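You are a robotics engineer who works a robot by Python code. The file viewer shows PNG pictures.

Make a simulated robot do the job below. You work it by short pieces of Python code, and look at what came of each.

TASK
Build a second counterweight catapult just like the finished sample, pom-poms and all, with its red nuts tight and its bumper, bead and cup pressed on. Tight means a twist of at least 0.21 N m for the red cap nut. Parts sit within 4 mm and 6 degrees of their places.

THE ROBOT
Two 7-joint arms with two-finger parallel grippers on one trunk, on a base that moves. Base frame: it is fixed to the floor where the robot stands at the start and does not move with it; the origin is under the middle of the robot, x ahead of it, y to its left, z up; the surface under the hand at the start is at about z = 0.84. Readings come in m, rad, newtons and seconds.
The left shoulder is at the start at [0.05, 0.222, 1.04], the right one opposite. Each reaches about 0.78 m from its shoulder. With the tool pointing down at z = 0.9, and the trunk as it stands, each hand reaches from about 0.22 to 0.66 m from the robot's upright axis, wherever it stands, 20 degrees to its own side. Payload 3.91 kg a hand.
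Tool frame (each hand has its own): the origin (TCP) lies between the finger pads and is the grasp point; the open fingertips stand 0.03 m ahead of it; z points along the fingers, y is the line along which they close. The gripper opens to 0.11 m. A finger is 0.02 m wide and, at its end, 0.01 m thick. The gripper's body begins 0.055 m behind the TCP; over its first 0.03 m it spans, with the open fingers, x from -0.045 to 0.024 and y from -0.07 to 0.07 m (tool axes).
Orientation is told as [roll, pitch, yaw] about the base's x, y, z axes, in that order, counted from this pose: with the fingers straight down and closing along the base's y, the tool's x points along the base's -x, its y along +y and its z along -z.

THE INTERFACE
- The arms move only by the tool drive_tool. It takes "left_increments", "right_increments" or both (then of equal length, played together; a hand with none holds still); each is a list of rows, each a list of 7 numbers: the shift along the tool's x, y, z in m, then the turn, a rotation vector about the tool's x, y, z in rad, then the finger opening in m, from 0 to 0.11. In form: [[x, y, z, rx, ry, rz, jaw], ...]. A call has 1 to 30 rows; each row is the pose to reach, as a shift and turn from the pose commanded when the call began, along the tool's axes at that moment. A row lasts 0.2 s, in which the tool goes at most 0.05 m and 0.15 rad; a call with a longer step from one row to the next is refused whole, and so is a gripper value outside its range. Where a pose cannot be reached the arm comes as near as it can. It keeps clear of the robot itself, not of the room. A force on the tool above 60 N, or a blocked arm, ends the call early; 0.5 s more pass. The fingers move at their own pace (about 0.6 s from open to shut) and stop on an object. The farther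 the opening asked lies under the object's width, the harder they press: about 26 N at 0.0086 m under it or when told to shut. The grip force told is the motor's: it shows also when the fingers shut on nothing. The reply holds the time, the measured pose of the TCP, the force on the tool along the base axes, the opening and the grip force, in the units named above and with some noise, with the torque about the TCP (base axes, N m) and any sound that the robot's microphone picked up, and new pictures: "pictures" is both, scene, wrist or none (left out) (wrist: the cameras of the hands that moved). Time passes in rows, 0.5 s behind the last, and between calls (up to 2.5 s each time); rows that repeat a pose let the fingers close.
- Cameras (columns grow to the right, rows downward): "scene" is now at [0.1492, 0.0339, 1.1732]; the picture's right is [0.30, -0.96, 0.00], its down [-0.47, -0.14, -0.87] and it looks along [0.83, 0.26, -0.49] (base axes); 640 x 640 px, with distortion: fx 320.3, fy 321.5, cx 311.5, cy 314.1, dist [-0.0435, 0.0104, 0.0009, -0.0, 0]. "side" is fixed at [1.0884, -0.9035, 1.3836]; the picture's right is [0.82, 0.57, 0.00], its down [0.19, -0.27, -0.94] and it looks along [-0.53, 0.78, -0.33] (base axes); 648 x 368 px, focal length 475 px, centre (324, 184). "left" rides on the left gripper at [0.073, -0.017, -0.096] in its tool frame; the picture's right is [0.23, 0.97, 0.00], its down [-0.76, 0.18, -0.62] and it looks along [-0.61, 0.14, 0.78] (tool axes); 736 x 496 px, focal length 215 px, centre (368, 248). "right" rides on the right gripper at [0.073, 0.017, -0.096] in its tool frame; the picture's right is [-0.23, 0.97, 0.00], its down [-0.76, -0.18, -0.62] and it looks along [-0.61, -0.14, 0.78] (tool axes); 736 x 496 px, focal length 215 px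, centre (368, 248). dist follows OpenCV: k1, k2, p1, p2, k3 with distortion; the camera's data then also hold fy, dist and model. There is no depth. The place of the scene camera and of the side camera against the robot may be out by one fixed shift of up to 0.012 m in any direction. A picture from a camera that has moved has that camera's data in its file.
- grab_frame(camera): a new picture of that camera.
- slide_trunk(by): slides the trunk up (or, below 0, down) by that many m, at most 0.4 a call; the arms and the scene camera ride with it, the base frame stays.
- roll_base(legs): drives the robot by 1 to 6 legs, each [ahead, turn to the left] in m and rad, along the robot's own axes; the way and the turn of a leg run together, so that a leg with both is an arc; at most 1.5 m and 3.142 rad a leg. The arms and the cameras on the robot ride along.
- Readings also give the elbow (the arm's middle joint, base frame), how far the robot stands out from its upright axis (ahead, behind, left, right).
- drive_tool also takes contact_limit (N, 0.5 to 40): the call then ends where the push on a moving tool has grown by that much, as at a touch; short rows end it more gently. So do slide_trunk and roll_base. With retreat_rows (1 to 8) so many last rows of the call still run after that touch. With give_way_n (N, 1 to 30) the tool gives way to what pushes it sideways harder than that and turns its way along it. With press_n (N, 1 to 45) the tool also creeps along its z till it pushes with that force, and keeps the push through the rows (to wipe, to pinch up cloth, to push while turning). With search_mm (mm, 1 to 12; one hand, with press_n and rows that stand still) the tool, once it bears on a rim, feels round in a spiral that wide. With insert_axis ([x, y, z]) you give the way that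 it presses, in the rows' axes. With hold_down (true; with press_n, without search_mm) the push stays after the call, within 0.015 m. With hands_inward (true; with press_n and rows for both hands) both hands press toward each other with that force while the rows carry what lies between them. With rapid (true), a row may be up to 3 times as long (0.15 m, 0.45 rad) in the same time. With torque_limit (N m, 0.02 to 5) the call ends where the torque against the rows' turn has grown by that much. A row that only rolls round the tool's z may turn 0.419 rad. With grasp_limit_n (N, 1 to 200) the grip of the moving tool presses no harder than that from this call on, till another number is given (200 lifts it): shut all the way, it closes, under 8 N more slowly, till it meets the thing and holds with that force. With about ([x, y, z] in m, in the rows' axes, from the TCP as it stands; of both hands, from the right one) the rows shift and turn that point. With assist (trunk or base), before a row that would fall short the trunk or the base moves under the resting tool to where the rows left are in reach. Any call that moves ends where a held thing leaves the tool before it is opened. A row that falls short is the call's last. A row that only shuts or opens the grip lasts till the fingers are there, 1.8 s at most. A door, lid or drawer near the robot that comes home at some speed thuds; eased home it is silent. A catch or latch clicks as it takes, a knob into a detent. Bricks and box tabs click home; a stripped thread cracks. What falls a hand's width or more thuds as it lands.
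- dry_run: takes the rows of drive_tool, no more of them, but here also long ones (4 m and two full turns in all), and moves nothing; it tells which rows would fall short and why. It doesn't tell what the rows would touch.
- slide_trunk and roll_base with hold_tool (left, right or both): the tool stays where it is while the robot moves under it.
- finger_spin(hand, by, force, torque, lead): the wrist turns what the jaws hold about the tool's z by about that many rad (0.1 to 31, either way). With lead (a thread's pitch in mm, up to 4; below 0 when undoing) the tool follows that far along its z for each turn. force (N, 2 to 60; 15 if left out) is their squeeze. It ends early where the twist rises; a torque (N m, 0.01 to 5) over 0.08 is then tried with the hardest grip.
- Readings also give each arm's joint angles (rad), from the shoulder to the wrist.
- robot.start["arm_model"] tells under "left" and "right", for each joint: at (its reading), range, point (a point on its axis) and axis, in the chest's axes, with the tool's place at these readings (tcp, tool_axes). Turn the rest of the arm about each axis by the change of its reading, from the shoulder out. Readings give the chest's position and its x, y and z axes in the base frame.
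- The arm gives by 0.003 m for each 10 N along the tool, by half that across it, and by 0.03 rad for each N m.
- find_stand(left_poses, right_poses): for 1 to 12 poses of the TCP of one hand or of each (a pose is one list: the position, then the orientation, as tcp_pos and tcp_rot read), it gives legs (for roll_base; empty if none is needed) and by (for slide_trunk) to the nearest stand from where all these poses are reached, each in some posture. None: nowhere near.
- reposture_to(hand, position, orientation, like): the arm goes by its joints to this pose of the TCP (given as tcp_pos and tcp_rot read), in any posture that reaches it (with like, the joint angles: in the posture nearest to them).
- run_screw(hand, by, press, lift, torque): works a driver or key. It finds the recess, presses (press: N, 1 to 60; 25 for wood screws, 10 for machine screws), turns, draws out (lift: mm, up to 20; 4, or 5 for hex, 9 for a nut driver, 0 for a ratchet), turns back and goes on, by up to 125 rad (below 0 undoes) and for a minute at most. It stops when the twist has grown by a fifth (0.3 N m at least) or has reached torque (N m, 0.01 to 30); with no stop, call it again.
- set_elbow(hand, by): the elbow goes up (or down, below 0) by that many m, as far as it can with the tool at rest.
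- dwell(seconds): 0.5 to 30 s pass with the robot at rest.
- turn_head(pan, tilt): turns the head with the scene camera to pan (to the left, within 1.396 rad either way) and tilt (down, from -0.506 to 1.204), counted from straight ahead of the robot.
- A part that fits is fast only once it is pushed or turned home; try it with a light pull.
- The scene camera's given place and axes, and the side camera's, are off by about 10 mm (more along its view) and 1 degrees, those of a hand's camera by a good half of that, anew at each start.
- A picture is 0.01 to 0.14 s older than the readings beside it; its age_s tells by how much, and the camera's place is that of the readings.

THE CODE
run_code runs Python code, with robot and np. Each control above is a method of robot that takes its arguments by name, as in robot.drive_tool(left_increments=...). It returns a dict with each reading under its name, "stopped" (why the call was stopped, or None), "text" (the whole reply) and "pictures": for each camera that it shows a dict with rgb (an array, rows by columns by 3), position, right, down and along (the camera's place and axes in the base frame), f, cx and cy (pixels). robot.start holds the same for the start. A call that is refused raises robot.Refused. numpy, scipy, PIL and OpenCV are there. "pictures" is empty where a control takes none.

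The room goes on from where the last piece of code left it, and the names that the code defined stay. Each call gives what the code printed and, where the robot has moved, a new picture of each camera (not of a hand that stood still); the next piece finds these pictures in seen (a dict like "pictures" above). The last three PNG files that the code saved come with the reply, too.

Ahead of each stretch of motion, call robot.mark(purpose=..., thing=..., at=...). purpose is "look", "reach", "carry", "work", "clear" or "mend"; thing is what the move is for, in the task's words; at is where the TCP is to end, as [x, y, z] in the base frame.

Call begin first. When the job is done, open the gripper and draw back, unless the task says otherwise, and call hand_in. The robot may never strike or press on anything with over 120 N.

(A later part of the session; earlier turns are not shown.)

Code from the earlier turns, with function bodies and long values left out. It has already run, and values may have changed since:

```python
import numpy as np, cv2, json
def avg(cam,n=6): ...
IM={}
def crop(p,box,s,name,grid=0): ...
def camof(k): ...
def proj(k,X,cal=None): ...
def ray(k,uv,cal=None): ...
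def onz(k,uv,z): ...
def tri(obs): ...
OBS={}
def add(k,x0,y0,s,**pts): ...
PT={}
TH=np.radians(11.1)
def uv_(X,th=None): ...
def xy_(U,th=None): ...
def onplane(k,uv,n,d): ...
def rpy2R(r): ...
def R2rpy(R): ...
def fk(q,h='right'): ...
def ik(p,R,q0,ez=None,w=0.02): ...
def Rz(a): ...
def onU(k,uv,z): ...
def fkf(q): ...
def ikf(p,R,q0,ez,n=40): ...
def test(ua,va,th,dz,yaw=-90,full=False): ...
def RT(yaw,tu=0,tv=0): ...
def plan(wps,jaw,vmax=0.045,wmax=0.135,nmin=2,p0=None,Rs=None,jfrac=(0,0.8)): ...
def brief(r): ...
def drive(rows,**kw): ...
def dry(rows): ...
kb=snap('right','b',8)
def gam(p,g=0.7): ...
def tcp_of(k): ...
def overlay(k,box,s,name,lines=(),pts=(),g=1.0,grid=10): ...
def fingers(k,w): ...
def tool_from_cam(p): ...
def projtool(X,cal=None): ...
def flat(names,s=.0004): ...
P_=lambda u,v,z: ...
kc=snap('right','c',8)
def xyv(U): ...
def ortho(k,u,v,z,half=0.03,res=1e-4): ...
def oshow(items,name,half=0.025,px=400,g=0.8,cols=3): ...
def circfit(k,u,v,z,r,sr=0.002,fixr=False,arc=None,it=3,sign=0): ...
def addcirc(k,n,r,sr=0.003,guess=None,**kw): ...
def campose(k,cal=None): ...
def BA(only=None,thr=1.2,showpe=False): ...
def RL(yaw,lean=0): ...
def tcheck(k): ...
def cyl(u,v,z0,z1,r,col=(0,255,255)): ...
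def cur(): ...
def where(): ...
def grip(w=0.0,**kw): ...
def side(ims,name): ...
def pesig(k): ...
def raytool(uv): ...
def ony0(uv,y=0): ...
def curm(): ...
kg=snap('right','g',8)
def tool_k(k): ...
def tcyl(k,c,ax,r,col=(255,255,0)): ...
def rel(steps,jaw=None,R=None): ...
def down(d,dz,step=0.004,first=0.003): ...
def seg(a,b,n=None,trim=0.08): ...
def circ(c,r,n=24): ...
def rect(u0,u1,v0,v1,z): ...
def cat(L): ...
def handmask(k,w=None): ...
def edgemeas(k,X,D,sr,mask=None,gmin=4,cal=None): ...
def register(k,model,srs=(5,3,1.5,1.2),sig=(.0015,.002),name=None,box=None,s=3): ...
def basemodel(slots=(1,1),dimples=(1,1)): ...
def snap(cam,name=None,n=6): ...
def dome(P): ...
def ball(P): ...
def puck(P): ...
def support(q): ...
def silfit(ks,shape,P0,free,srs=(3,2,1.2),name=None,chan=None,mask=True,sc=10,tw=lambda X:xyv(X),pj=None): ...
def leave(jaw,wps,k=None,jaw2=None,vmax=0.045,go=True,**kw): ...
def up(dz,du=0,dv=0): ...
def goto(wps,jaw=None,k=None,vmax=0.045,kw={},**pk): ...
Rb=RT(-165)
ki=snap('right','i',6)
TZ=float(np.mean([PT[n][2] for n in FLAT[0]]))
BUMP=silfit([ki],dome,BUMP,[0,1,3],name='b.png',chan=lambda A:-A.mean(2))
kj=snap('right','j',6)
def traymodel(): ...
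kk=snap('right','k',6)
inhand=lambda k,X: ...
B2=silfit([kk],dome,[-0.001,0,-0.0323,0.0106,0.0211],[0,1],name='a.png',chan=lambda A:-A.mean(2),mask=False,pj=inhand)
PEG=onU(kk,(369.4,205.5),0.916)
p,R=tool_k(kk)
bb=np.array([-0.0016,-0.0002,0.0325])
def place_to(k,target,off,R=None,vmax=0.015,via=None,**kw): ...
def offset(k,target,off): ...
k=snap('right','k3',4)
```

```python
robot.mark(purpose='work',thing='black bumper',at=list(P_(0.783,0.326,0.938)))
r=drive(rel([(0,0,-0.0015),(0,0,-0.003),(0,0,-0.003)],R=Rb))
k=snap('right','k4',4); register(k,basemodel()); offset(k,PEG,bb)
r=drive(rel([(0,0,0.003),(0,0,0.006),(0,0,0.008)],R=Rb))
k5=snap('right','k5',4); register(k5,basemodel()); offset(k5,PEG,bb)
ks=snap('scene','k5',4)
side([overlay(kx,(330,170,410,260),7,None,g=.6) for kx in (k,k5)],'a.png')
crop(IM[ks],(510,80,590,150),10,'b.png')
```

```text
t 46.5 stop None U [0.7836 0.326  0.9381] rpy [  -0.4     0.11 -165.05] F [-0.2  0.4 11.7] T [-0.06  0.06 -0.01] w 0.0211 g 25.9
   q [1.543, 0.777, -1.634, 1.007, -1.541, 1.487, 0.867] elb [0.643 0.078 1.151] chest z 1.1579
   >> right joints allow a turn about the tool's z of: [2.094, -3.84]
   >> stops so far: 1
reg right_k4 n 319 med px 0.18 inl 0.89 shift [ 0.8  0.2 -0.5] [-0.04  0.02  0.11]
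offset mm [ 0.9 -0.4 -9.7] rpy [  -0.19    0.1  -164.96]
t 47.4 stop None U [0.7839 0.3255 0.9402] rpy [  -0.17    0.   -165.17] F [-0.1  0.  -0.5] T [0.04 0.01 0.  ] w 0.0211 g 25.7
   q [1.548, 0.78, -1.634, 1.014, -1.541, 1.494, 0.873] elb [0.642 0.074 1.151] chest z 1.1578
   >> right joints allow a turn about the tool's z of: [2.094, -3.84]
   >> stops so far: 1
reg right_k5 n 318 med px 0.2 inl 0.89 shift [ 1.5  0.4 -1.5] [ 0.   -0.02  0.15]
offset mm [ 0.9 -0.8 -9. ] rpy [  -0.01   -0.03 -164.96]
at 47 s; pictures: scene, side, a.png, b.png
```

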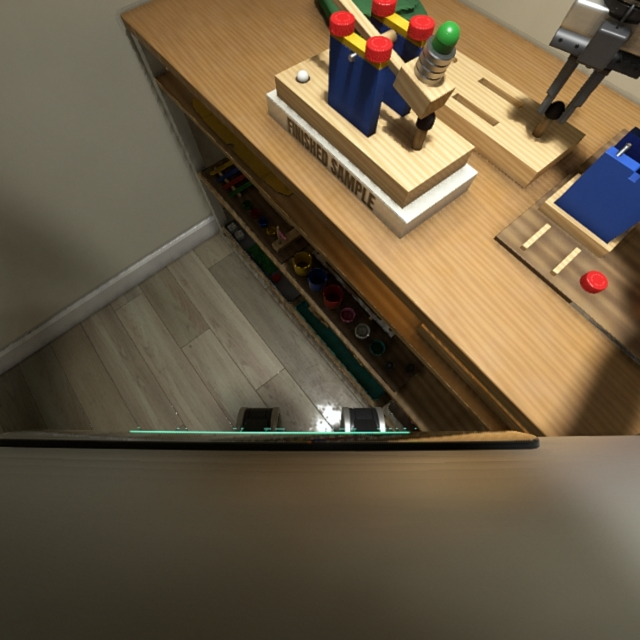

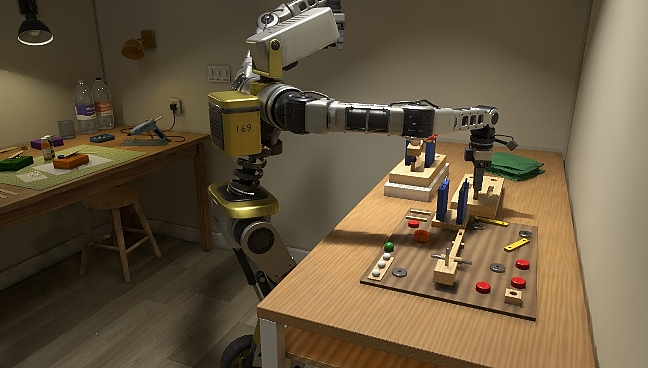

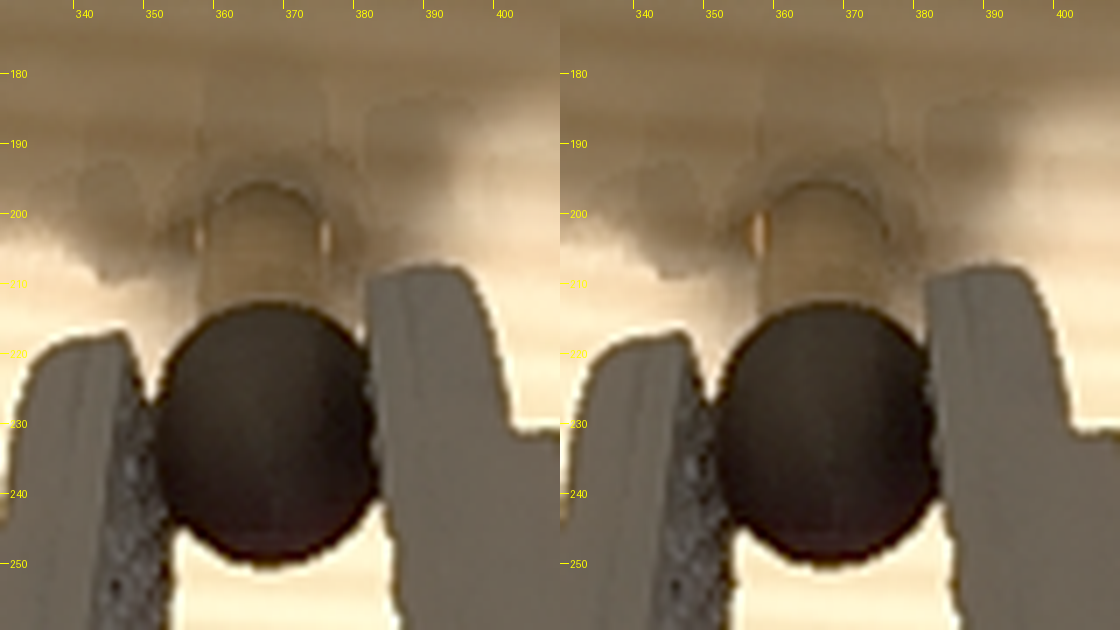

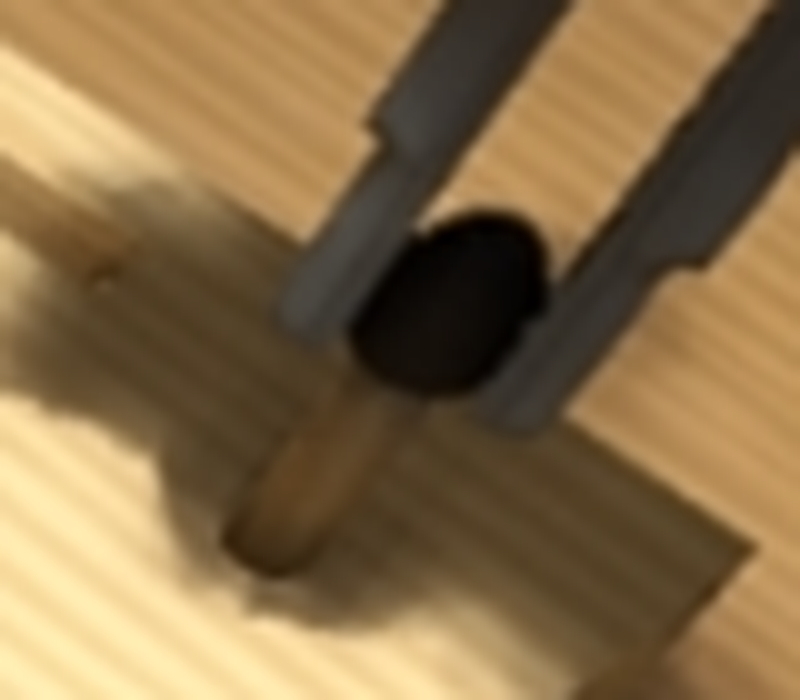

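```python
overlay(kk,(430,170,660,330),5.6,'a.png',g=.55)
overlay(kc,(90,0,310,185),5.6,'b.png',g=.65)
oshow([(ki,0.779,-0.155,0.8875),(kj,0.779,-0.155,0.8875),(ki,0.779,-0.075,0.868),(kj,0.779,-0.075,0.868),(ki,0.779,0.04,0.868),(kj,0.779,0.04,0.868)],'c.png',half=.05,px=460)
```

```text
at 47 s; pictures: a.png, b.png, c.png
```

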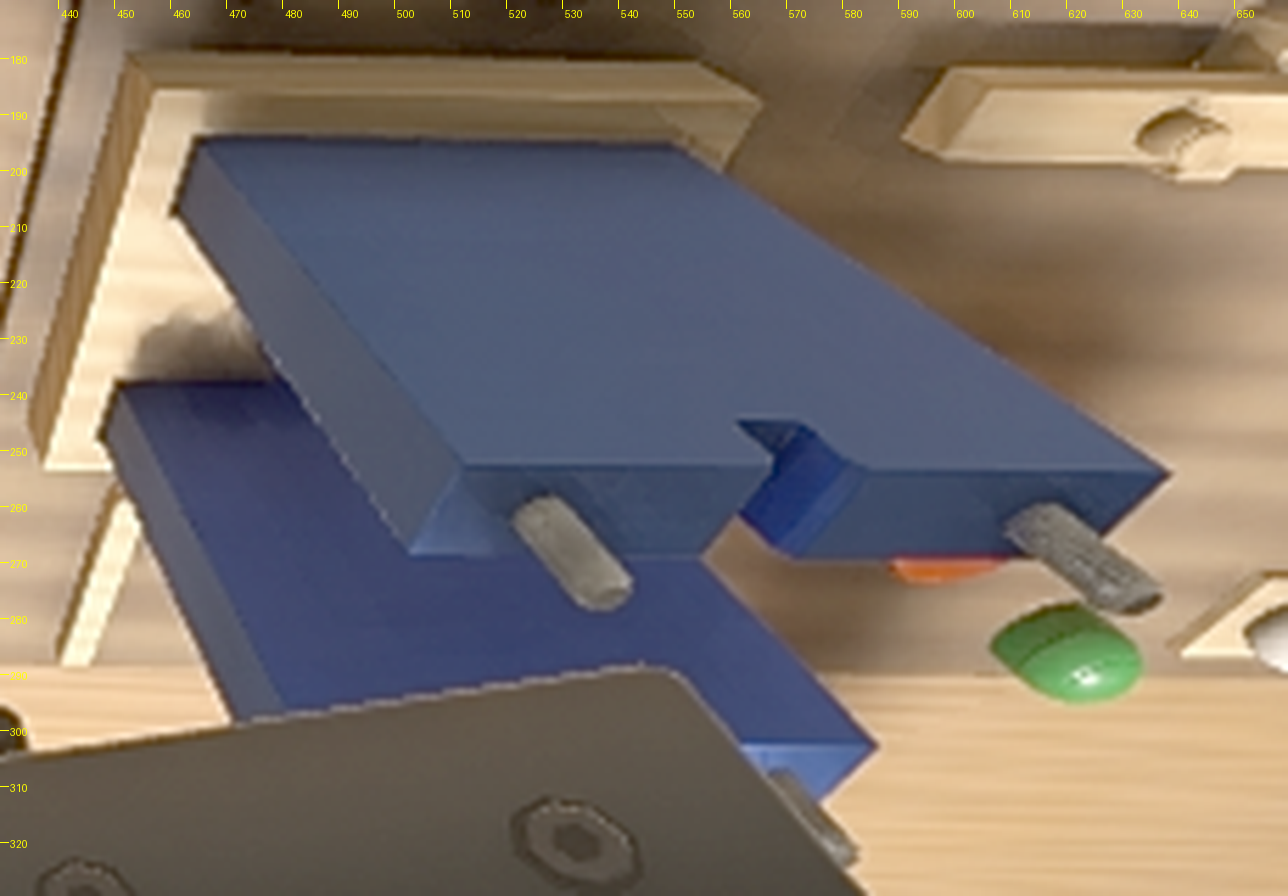

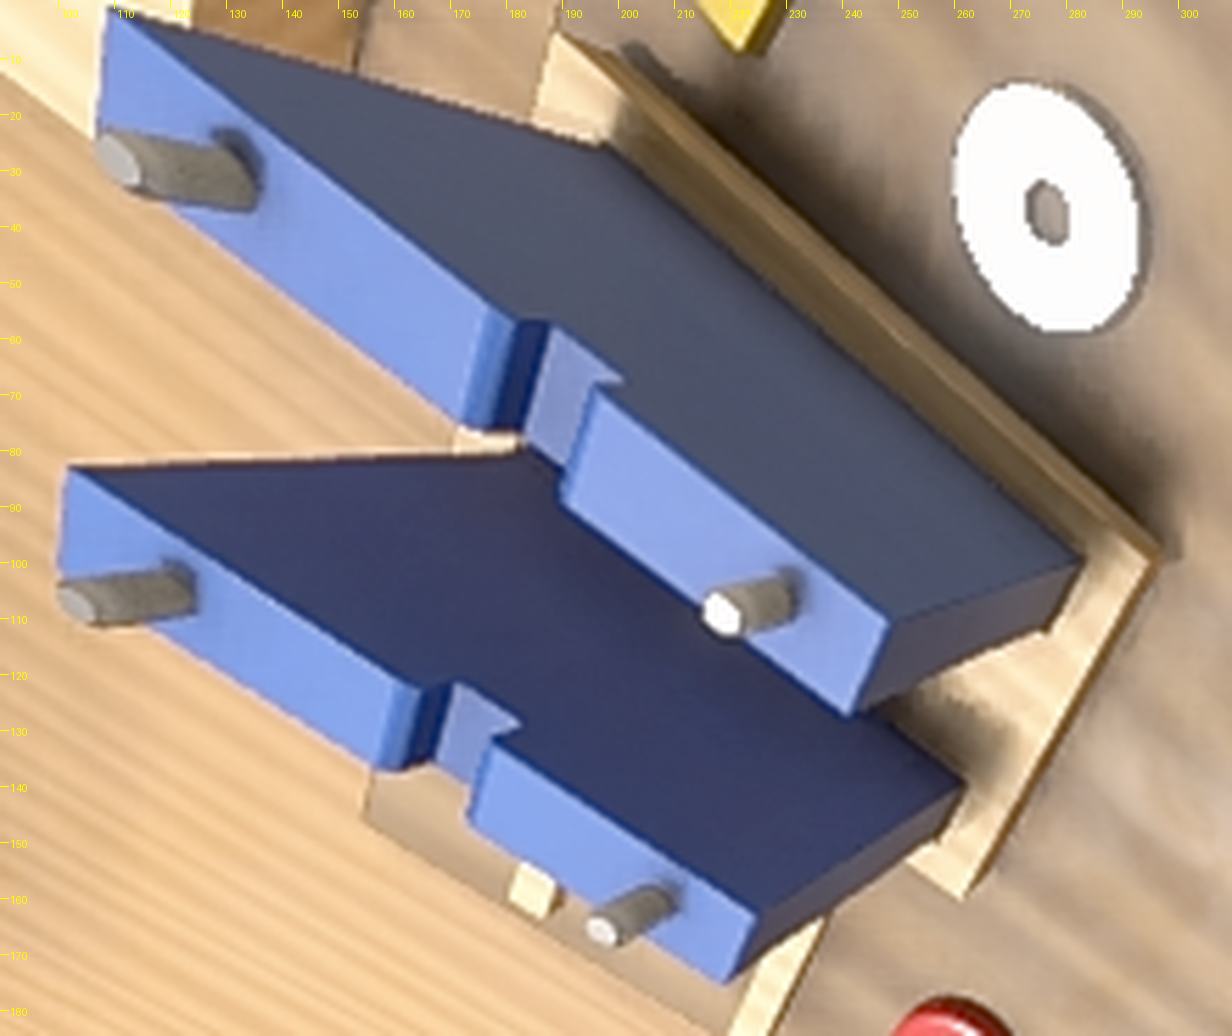

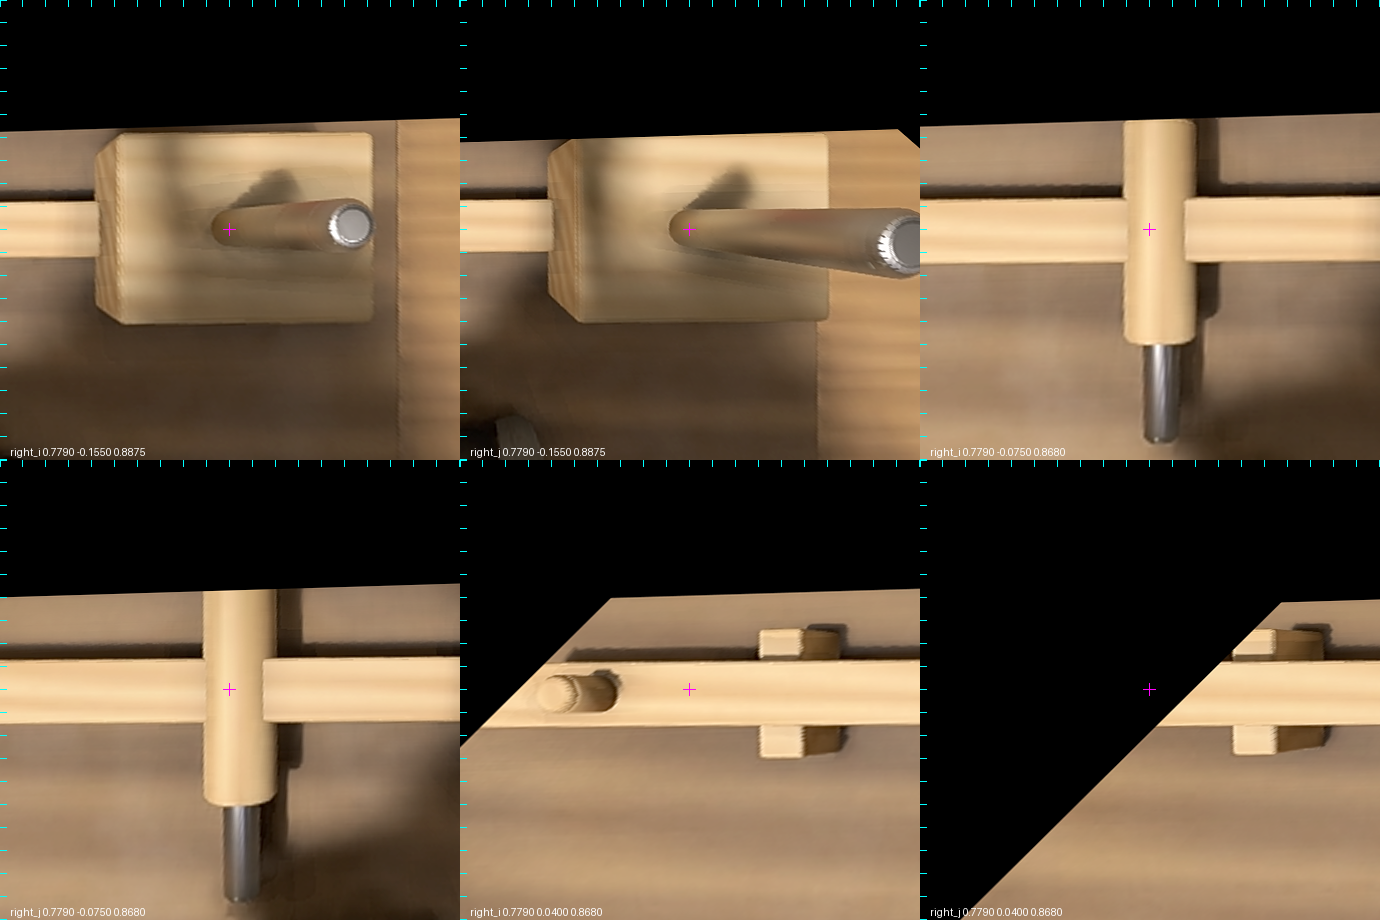

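```python
add(kk,430,170,5.6,u2bl=(460,464),u2fl=(410,554),u2br=(1171,474),u2Bl=(199,139),u2Br=(672,146),u2sl=(606,594),u2sr=(1136,600),u1br=(879,745),u1Bl=(120,384),hFL=(152,90),hFR=(762,103),hNL=(45,468),u2n=(736,421))
add(kc,90,0,5.6,u2bl=(110,5),u2br=(890,626),u2fr=(848,717),u2Bl=(603,147),u2Br=(1083,560),u2sl=(117,160),u2sr=(721,612),u1bl=(68,466),u1br=(758,914),u1fr=(726,983),u1sl=(76,605),u1sr=(601,930),hFL=(556,30),hFR=(1159,557),hNR=(962,898),u2n=(625,383))
add(kg,560,180,5,u2br=(844,599),u1br=(480,922),u2sl=(179,737),u1sr=(470,1071),u2n=(272,520),hFR=(187,188))
add(kg,270,40,4,u2Bl=(835,734),u1Bl=(777,935),hFL=(800,697))
add(kb,310,0,4.5,u1sl=(332,784),u2sl=(463,856))
add('right0',350,110,3.5,u1sl=(1218,454),u1sr=(1011,510),u2sr=(972,592),u2sl=(1159,549),u2fl=(1162,508),u2fr=(910,570))
add(kk,0,0,1,**{n:tuple(proj(kk,PT[n])+.5) for n in ['bFR','bFL','bNL','slFc','slNd']})
BA(only=[n for n in OBS if n[0] in 'uh'],showpe='right_k')
```

```text
right [-0.3 -5.6  1.1] [-0.29  0.2   0.23] +- [0.3 0.3 0.6]
right_k [ 0.3 -0.   0.3] [-0.03 -0.06  0.03] +- [0.5 0.5 0.3]
u1fl [0.7006 0.2287 0.9558] [1.  1.1 1. ] 4 {'left0': 0.9}
u1fr [0.7003 0.1383 0.9566] [0.6 0.5 0.8] 5 {'left0': 0.8, 'right0': 1.1}
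tNL [0.6029 0.2465 0.8461] [0.6 0.6 0.8] 7 {'scene4': 1.7}
nut1 [0.645  0.1133 0.8582] [0.5 0.5 0.7] 8 {'scene4': 1.3}
hole [0.782  0.3271 0.8738] [0.7 0.6 0.8] 6 {}
tFL [0.9592 0.2503 0.8461] [1.  0.8 0.9] 3 {'side0': 1.4}
sbFR [0.6316 0.3499 0.9136] [0.6 0.6 1.1] 4 {'scene4': 1.0, 'left0': 1.5, 'scene1': 0.8}
hNL [0.6903 0.2375 0.8639] [0.5 0.5 0.8] 5 {}
hNR [0.691  0.1281 0.8647] [0.5 0.5 0.7] 5 {}
skNL [0.5477 0.4445 1.0065] [0.9 1.  1. ] 5 {'scene4': 1.5, 'left_b': 0.8, 'left0': 1.1}
u2bl [0.7695 0.2285 0.9565] [0.5 0.4 0.7] 2 {}
u2fl [0.754  0.2281 0.9566] [0.6 0.6 0.8] 2 {}
u2br [0.7699 0.1384 0.9564] [0.4 0.4 0.7] 3 {}
u2Bl [0.7697 0.2285 0.8644] [0.5 0.5 0.8] 3 {}
u2Br [0.7703 0.1389 0.8629] [0.5 0.5 0.8] 2 {}
u2sl [0.762  0.2158 0.9718] [0.5 0.4 0.7] 5 {'right_b': 2.0, 'right0': 0.9}
u2sr [0.7625 0.1517 0.9714] [0.4 0.4 0.7] 3 {'right0': 0.9}
u1br [0.7152 0.1383 0.9563] [0.5 0.5 0.7] 3 {}
u1Bl [0.7067 0.2217 0.853 ] [ 9.5 10.3 16. ] 2 {}
hFL [0.7785 0.2387 0.864 ] [0.5 0.5 0.8] 3 {}
hFR [0.7792 0.1271 0.8625] [0.5 0.6 0.9] 3 {'right_c': 1.9}
u2n [0.767  0.1823 0.943 ] [0.4 0.5 0.7] 3 {'right_c': 2.1}
u2fr [0.7546 0.1382 0.9571] [0.6 0.5 1. ] 2 {}
u1sl [0.7055 0.2165 0.9701] [0.5 0.5 0.8] 3 {'right0': 0.9}
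u1sr [0.7073 0.1514 0.9716] [0.5 0.5 0.7] 3 {'right_g': 1.4}
at 47 s; pictures: none, as the robot has not moved
```

```python
OBS.pop('u1Bl'); PT.pop('u1Bl'); OBS.pop('u2n'); PT.pop('u2n')
def tipat(u,v,z,R): return (xyv((u,v,z))-0.03*R[:,2],R)
robot.mark(purpose='clear',thing='black bumper',at=list(P_(0.783,0.326,0.99)))
Rw4=RL(-180,-12)
robot.mark(purpose='reach',thing='washer',at=list(tipat(0.812,0.171,0.85,Rw4)[0]))
leave(0.046,[up(0.04),(P_(0.815,0.28,1.0),RL(-170,-5)),tipat(0.822,0.19,0.925,Rw4),tipat(0.815,0.171,0.882,Rw4)],k=k5,vmax=0.035)
k=snap('right','l',6)
overlay(k,(100,0,636,330),2.4,'b.png',pts=[PT[n] for n in PT if uv_(PT[n])[0]>0.69 and n not in('post','hole')],g=.8)
ks=snap('scene','l',6); crop(IM[ks],(390,80,590,180),6,'a.png',10)
```

```text
dry: 11 every row is in reach
t 50.2 stop None U [0.8201 0.1696 0.9128] rpy [  0.11 -11.63 179.93] F [ 0.2  0.4 -0.1] T [-0.01  0.01 -0.01] w 0.0463 g 0.0
   q [1.473, 1.1, -1.639, 1.005, -1.381, 1.56, 0.792] elb [ 0.647 -0.022  1.144] chest z 1.1576
   >> right joints allow a turn about the tool's z of: [2.094, -3.665]
   >> stops so far: 1
at 50 s; pictures: scene, right, side, b.png, a.png
```

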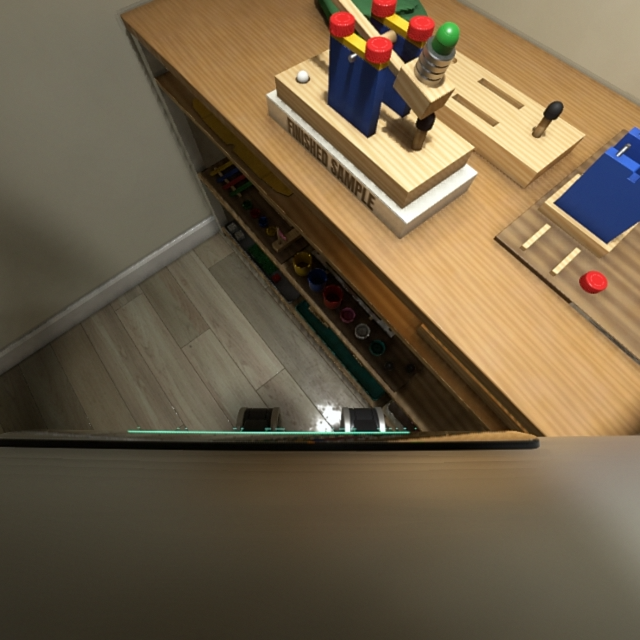

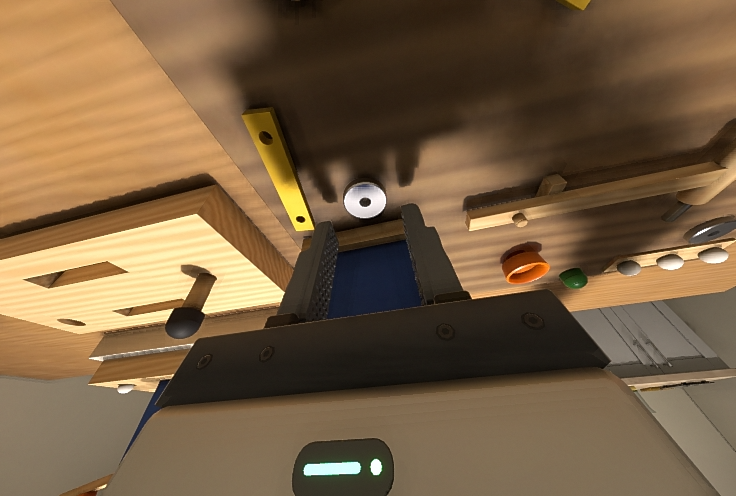

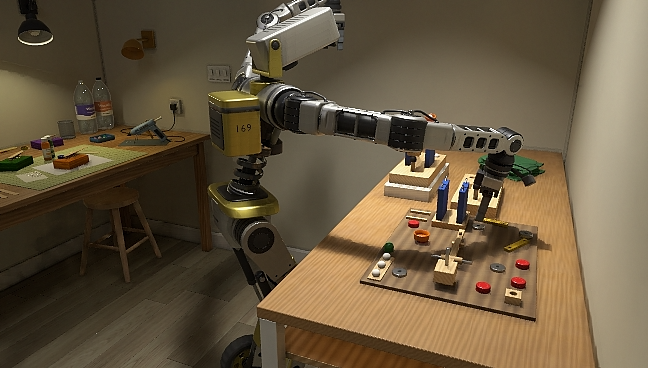

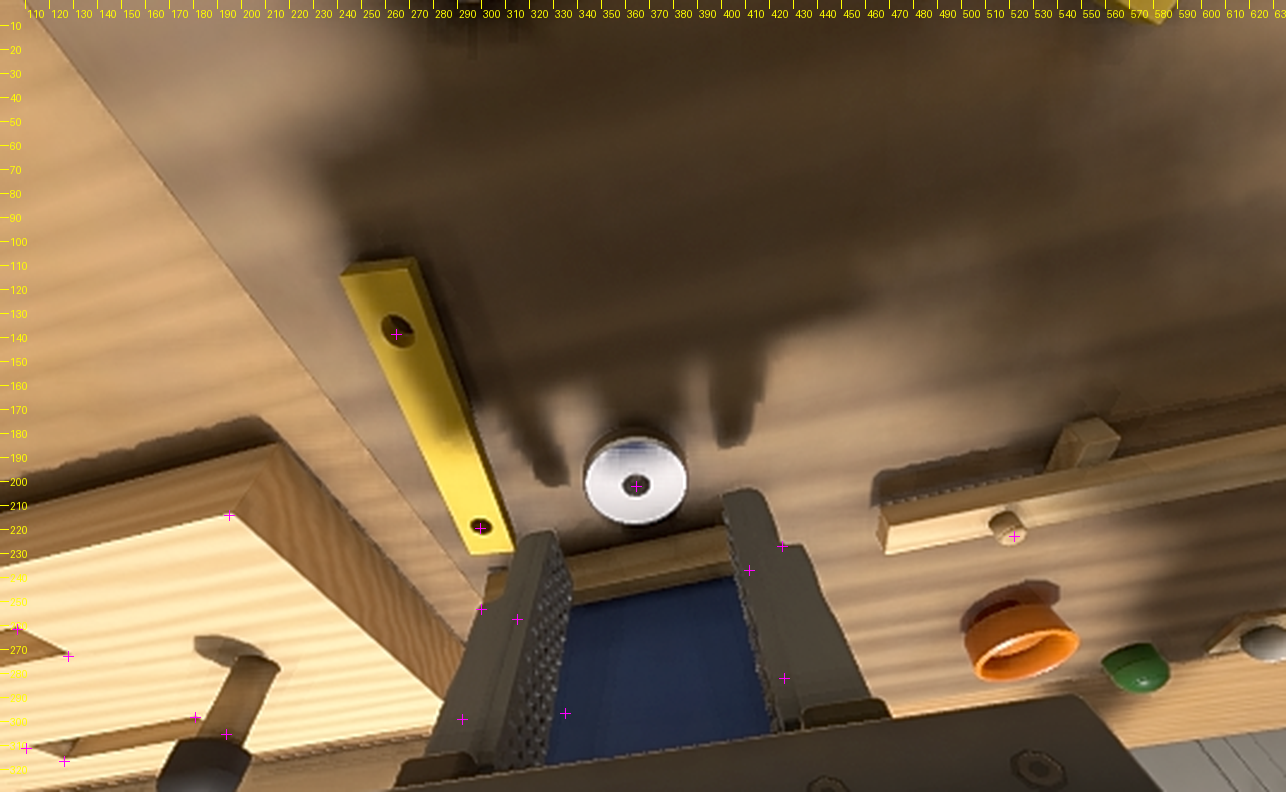

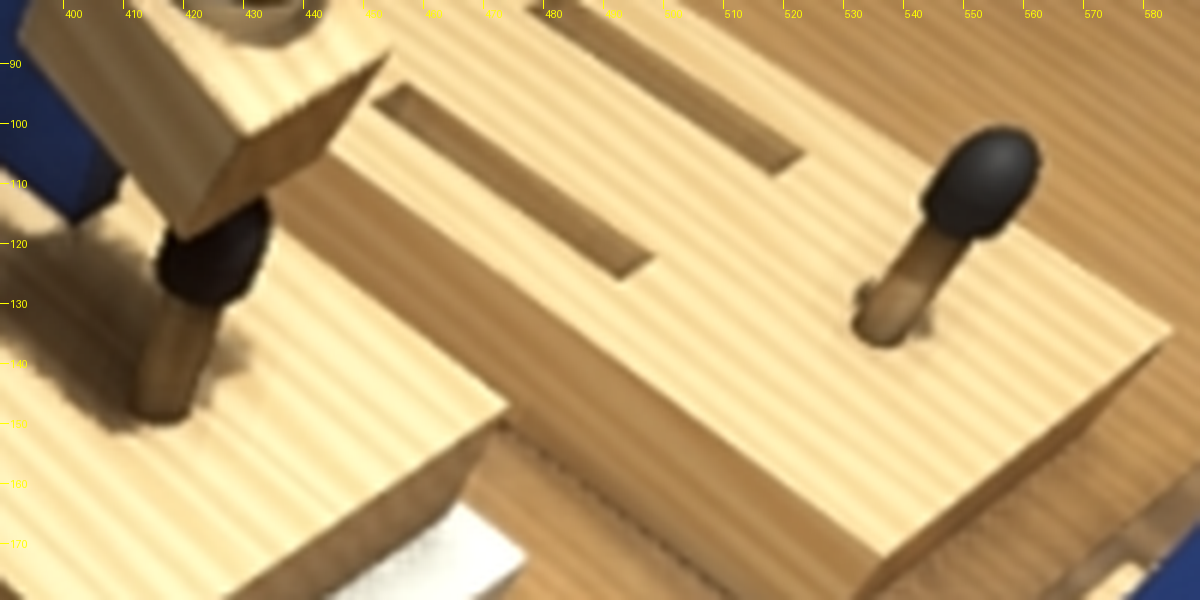

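```python
add(k,100,0,2.4,sBf=(398,331),sBn=(481,526),w4=(636,485),bFR=(231,515),cpeg=(1012,533))
BA(only=['w4','sBf','sBn','cpeg'],showpe='right_l')
U=uv_(PT['w4'])
for kx in (k,kg,kc):
    print(circfit(kx,*U,0.0165,0.0015),circfit(kx,*U,0.0045,0.0015))
oshow([(kx,*U,[.0165,.0045]) for kx in (k,kg,kc)],'a.png',half=.022)
W=silfit([k,kg,'scene0'],puck,[U[0],U[1],TZ,0.0165,U[2]-TZ],[2,3],name='b.png',srs=(1.5,1.2))
print(uv_(tool_k(k)[0]))
```

```text
right [-0.2 -5.6  1.2] [-0.3   0.18  0.25] +- [0.3 0.3 0.6]
right_l [ 0.  -0.   0.7] [-0.06  0.03 -0.05] +- [0.4 0.4 0.4]
tNL [0.603  0.2466 0.8459] [0.6 0.5 0.7] 7 {'scene4': 1.7}
nut1 [0.645  0.1134 0.858 ] [0.5 0.5 0.7] 8 {'scene4': 1.3}
cpeg [0.7783 0.0587 0.876 ] [0.4 0.4 0.7] 6 {}
tFL [0.9592 0.2502 0.8459] [1.  0.8 0.8] 3 {'side0': 1.4}
w4 [0.8117 0.1708 0.8547] [0.4 0.4 0.7] 4 {}
sBn [0.8088 0.2255 0.8546] [0.5 0.4 0.7] 3 {}
sBf [0.8721 0.2157 0.8546] [0.5 0.4 0.7] 3 {}
sbFR [0.6316 0.35   0.9135] [0.6 0.6 1. ] 4 {'scene4': 1.0, 'left0': 1.5, 'scene1': 0.8}
skNL [0.5478 0.4446 1.0065] [0.9 1.  1. ] 5 {'scene4': 1.5, 'left_b': 0.8, 'left0': 1.0}
u2sl [0.7621 0.2158 0.9717] [0.4 0.4 0.6] 5 {'right_b': 2.0, 'right0': 0.9}
hFR [0.779  0.1268 0.8619] [0.5 0.6 0.8] 3 {'right_c': 2.2}
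u1sr [0.7073 0.1515 0.9714] [0.5 0.4 0.7] 3 {'right_g': 1.5}
(array([0.8113, 0.1706, 0.8547]), np.float64(0.01614538692184116), 0.07635177713806104, 71) (array([0.8113, 0.1706, 0.8547]), np.float64(0.004415693362746089), 0.05732017023709442, 72)
(array([0.812 , 0.1717, 0.8547]), np.float64(0.016789630295121233), 0.12800922539946658, 72) (array([0.8116, 0.1708, 0.8547]), np.float64(0.00450613165869161), 0.05304303081414465, 72)
(array([0.8116, 0.1704, 0.8547]), np.float64(0.016266151255241373), 0.09640259256358044, 72) (array([0.8117, 0.1703, 0.8547]), np.float64(0.00426878169298762), 0.10211581358887667, 72)
sil [0.8117 0.1708 0.8467 0.0166 0.0083] med 0.27 n 97
[0.8204 0.1694 0.9136]
at 50 s; pictures: a.png, b.png
```

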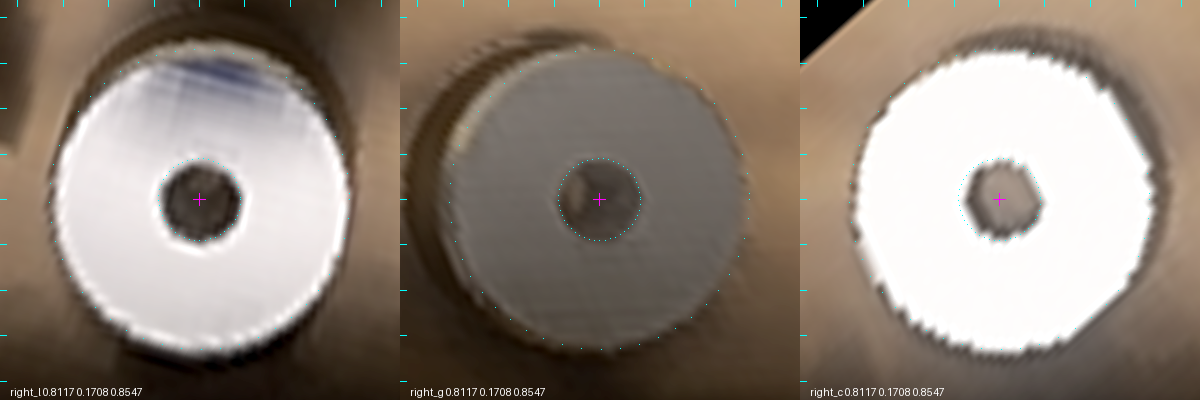

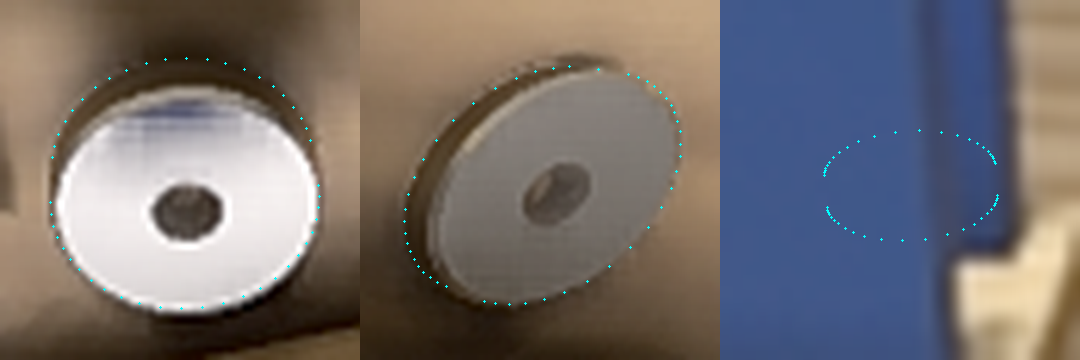

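```python
TZ=0.8467; WZ=0.8547
goto([tipat(0.8122,0.1706,0.864,Rw4),tipat(0.8118,0.1706,0.8497,Rw4)],None,k=k,vmax=0.015)
grip(0.0)
k=snap('right','m',6); where()
def strapmodel(a,b,z=0.8546,w=0.0077,L=0.045):
    a=np.array(a[:2]); b=np.array(b[:2]); c=(a+b)/2; d=(b-a)/np.linalg.norm(b-a); n=np.array([-d[1],d[0]])
    C=[np.r_[c+sa*L*d+sb*w*n,z] for sa,sb in [(-1,-1),(1,-1),(1,1),(-1,1)]]
    return [seg(C[i],C[(i+1)%4]) for i in range(4)]+[circ(np.r_[a,z],.004,16),circ(np.r_[b,z],.004,16)]
overlay(k,(300,170,440,290),7,'a.png',g=.7)
```

```text
dry: 4 every row is in reach
t 51.4 stop None U [0.8188 0.171  0.8805] rpy [ -0.06 -11.86 179.93] F [ 0.7 -1.7  8.3] T [-0.1  -0.03  0.  ] w 0.046 g 0.4
   q [1.4, 1.072, -1.641, 0.963, -1.363, 1.492, 0.764] elb [ 0.644 -0.014  1.128] chest z 1.1572
   >> right joints allow a turn about the tool's z of: [2.269, -3.665]
   >> stops so far: 1
t 51.9 stop None U [0.8192 0.1707 0.8805] rpy [ -0.23 -12.09 179.93] F [ 1.  -2.3  9.1] T [-0.19 -0.08  0.  ] w 0.0331 g 26.0
   q [1.4, 1.073, -1.639, 0.962, -1.361, 1.492, 0.764] elb [ 0.645 -0.018  1.129] chest z 1.157
   >> right joints allow a turn about the tool's z of: [2.269, -3.665]
   >> stops so far: 1
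true tcp [0.8172 0.1706 0.882 ] tip [0.811  0.1707 0.8526] rpy [ -0.15 -11.96 179.9 ]
at 54 s; pictures: scene, right, side, a.png
```

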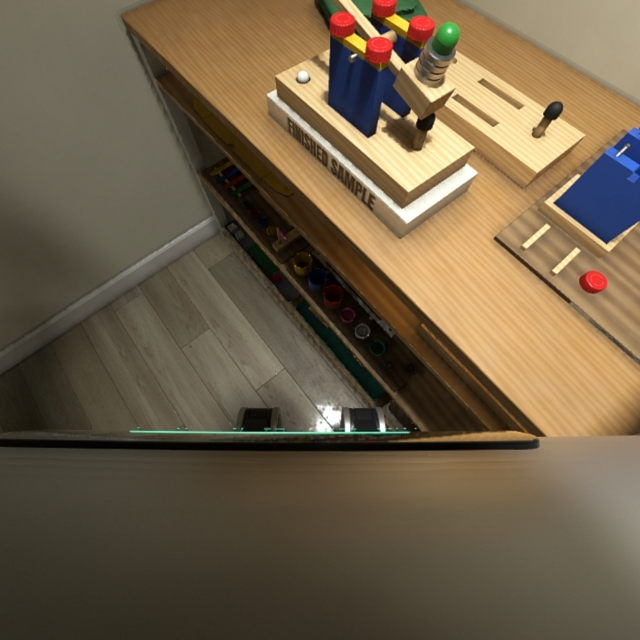

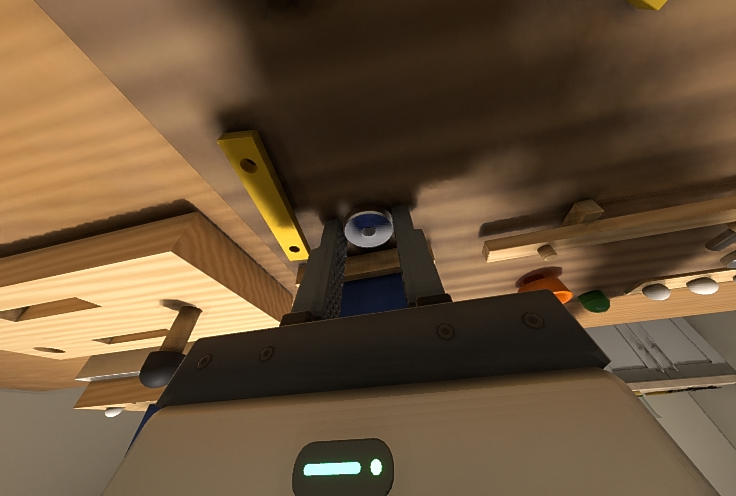

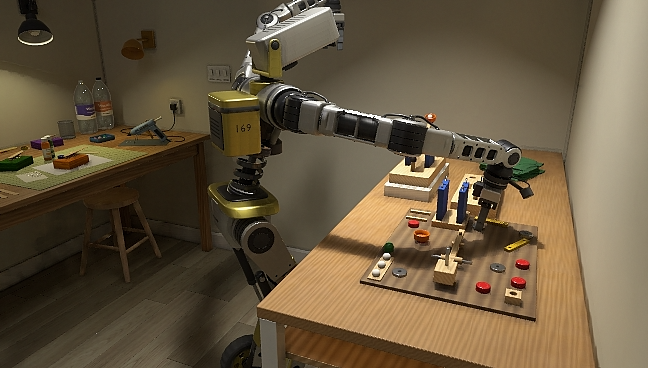

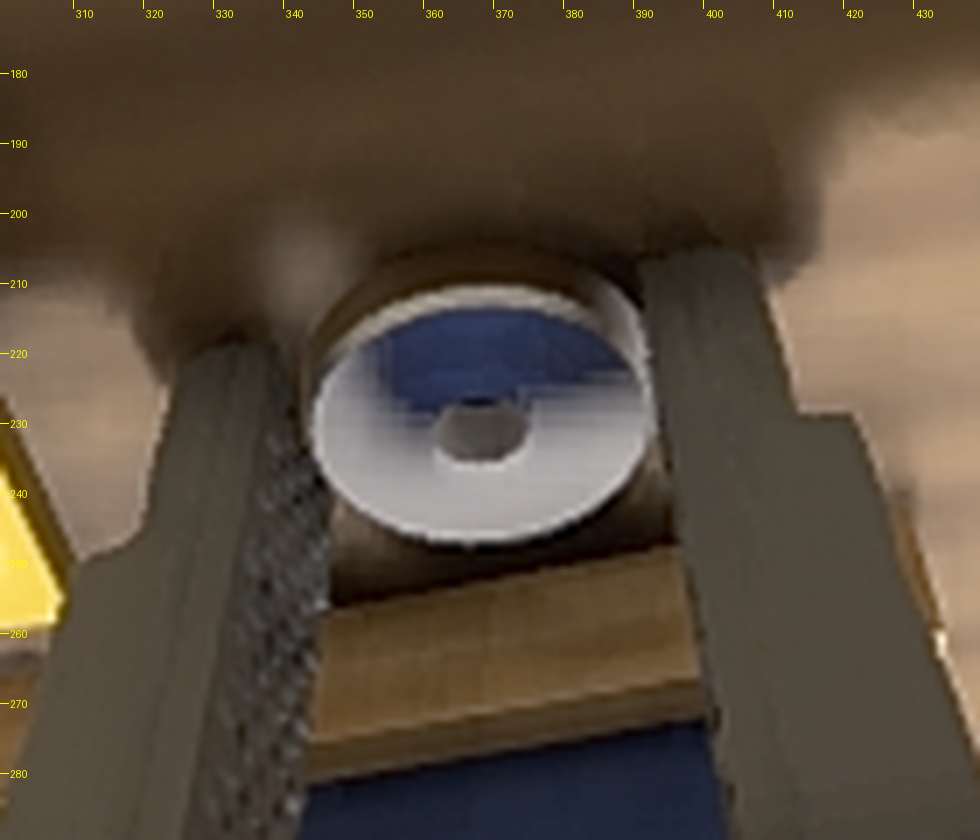

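```python
SB=(uv_(PT['sBn']),uv_(PT['sBf']))
register(k,cat([basemodel()]+strapmodel(*SB)),name='a.png',box=(0,100,500,400),s=2.6)
p,R=tool_k(k); print(uv_(p),'tip',uv_(p+.03*R[:,2]),np.degrees(R2rpy(Rz(-TH)@R)))
c=circfit(k,0.8115,0.1706,WZ,0.0045,0.0015); print(c, circfit(k,0.8115,0.1706,WZ,0.0165,0.0015,arc=(110,250)))
print('in hand',R.T@(xyv(c[0])-p), ony0(proj(k,xyv(c[0]))))
register('right_l',cat([basemodel()]+strapmodel(*SB))); print(uv_(tool_k('right_l')[0]))
```

```text
reg right_m n 292 med px 0.17 inl 0.91 shift [ 2.7 -0.6 -0.9] [-0.07  0.03 -0.04]
[0.8199 0.1698 0.8811] tip [0.8137 0.1699 0.8518] [ -0.0857 -11.9861 179.8438]
(array([0.8115, 0.1701, 0.8547]), np.float64(0.004568414653469101), 0.10231976563757593, 71) (array([0.811 , 0.1701, 0.8547]), np.float64(0.016010383220675547), 0.04805470524097896, 60)
in hand [-0.0027 -0.0002  0.0276] [-0.0018  0.      0.0263]
reg right_l n 337 med px 0.17 inl 0.94 shift [0.2 0.1 0.8] [ 0.03 -0.02  0.07]
[0.8206 0.1694 0.9136]
at 54 s; pictures: a.png
```

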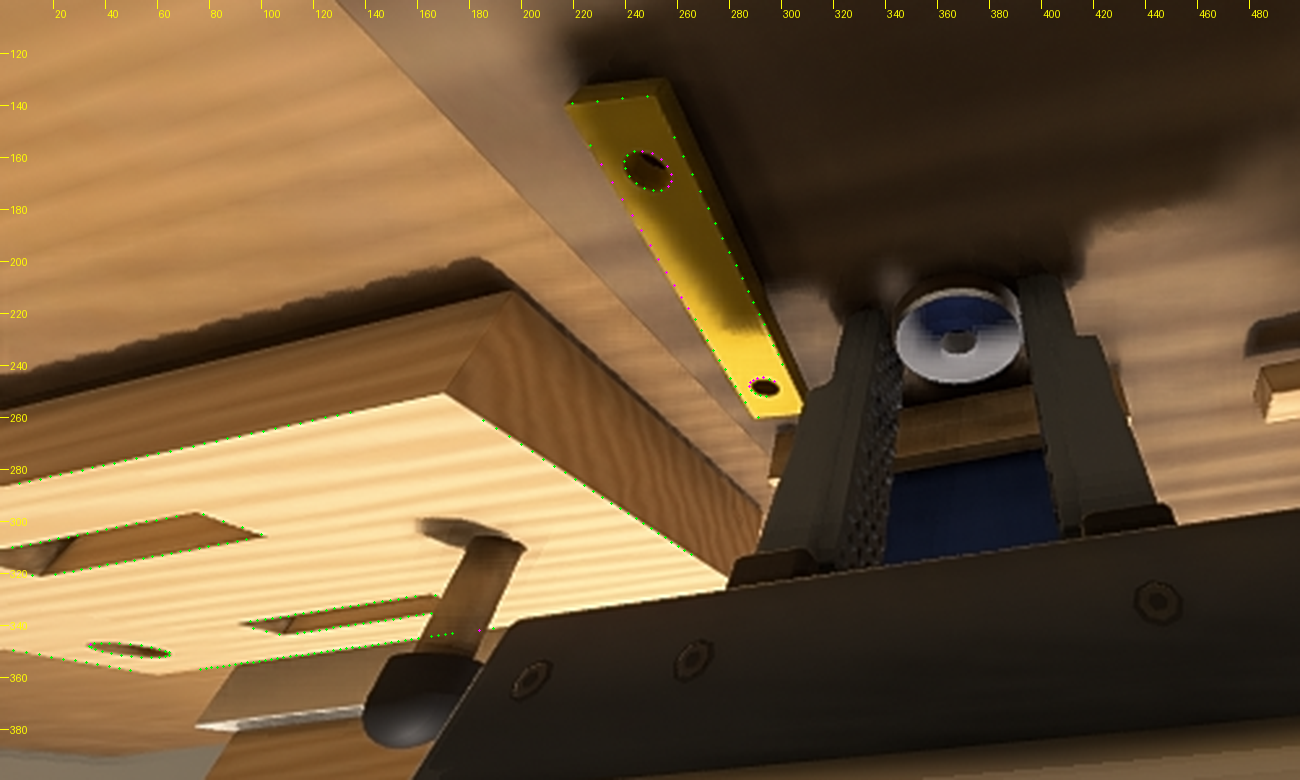

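```python
wo=np.array([-0.0026,-0.0001,0.0275])
PIN=uv_(PT['pin']); print(PIN)
robot.mark(purpose='carry',thing='washer',at=list(xyv(PIN+[0,0,-0.034])-Rw4@wo))
T=xyv(PIN+[0,0,0.0075+0.010])-Rw4@wo
goto([up(0.04,0.004),(P_(0.825,0.08,0.985),Rw4),(T+xyv((0.004,0.04,0.025)),Rw4),(T,Rw4)],None,k=k)
k=snap('right','n',6)
def armmodel(du=0,dv=0):
    L=rect(0.7588+du,0.8003+du,-0.1856+dv,-0.1312+dv,0.8872)
    for s in (-1,1):
        L.append(seg((0.7793+s*.007+du,-0.128+dv,0.868),(0.7791+s*.007+du,-0.088+dv,0.868)))
        L.append(seg((0.7790+s*.007+du,-0.066+dv,0.868),(0.7783+s*.007+du,0.05+dv,0.868)))
    return L
overlay(k,(280,110,460,290),6,'a.png',g=.7,lines=cyl(PIN[0],PIN[1],0.8875,0.929,.0039)+[xyv(l[0]) for l in armmodel()])
```

```text
[ 0.7793 -0.1547  0.9288]
dry: 12 every row is in reach
t 57.7 stop None U [ 0.7879 -0.1547  0.9695] rpy [ -0.29 -12.09 179.99] F [-0.4 -0.3  0.1] T [-0.03  0.02  0.01] w 0.0331 g 26.2
   q [1.621, 1.833, -1.607, 1.187, -1.531, 1.78, 0.26] elb [ 0.544 -0.209  1.154] chest z 1.1591
   >> right joints allow a turn about the tool's z of: [2.618, -3.142]
   >> stops so far: 1
at 58 s; pictures: scene, right, side, a.png
```

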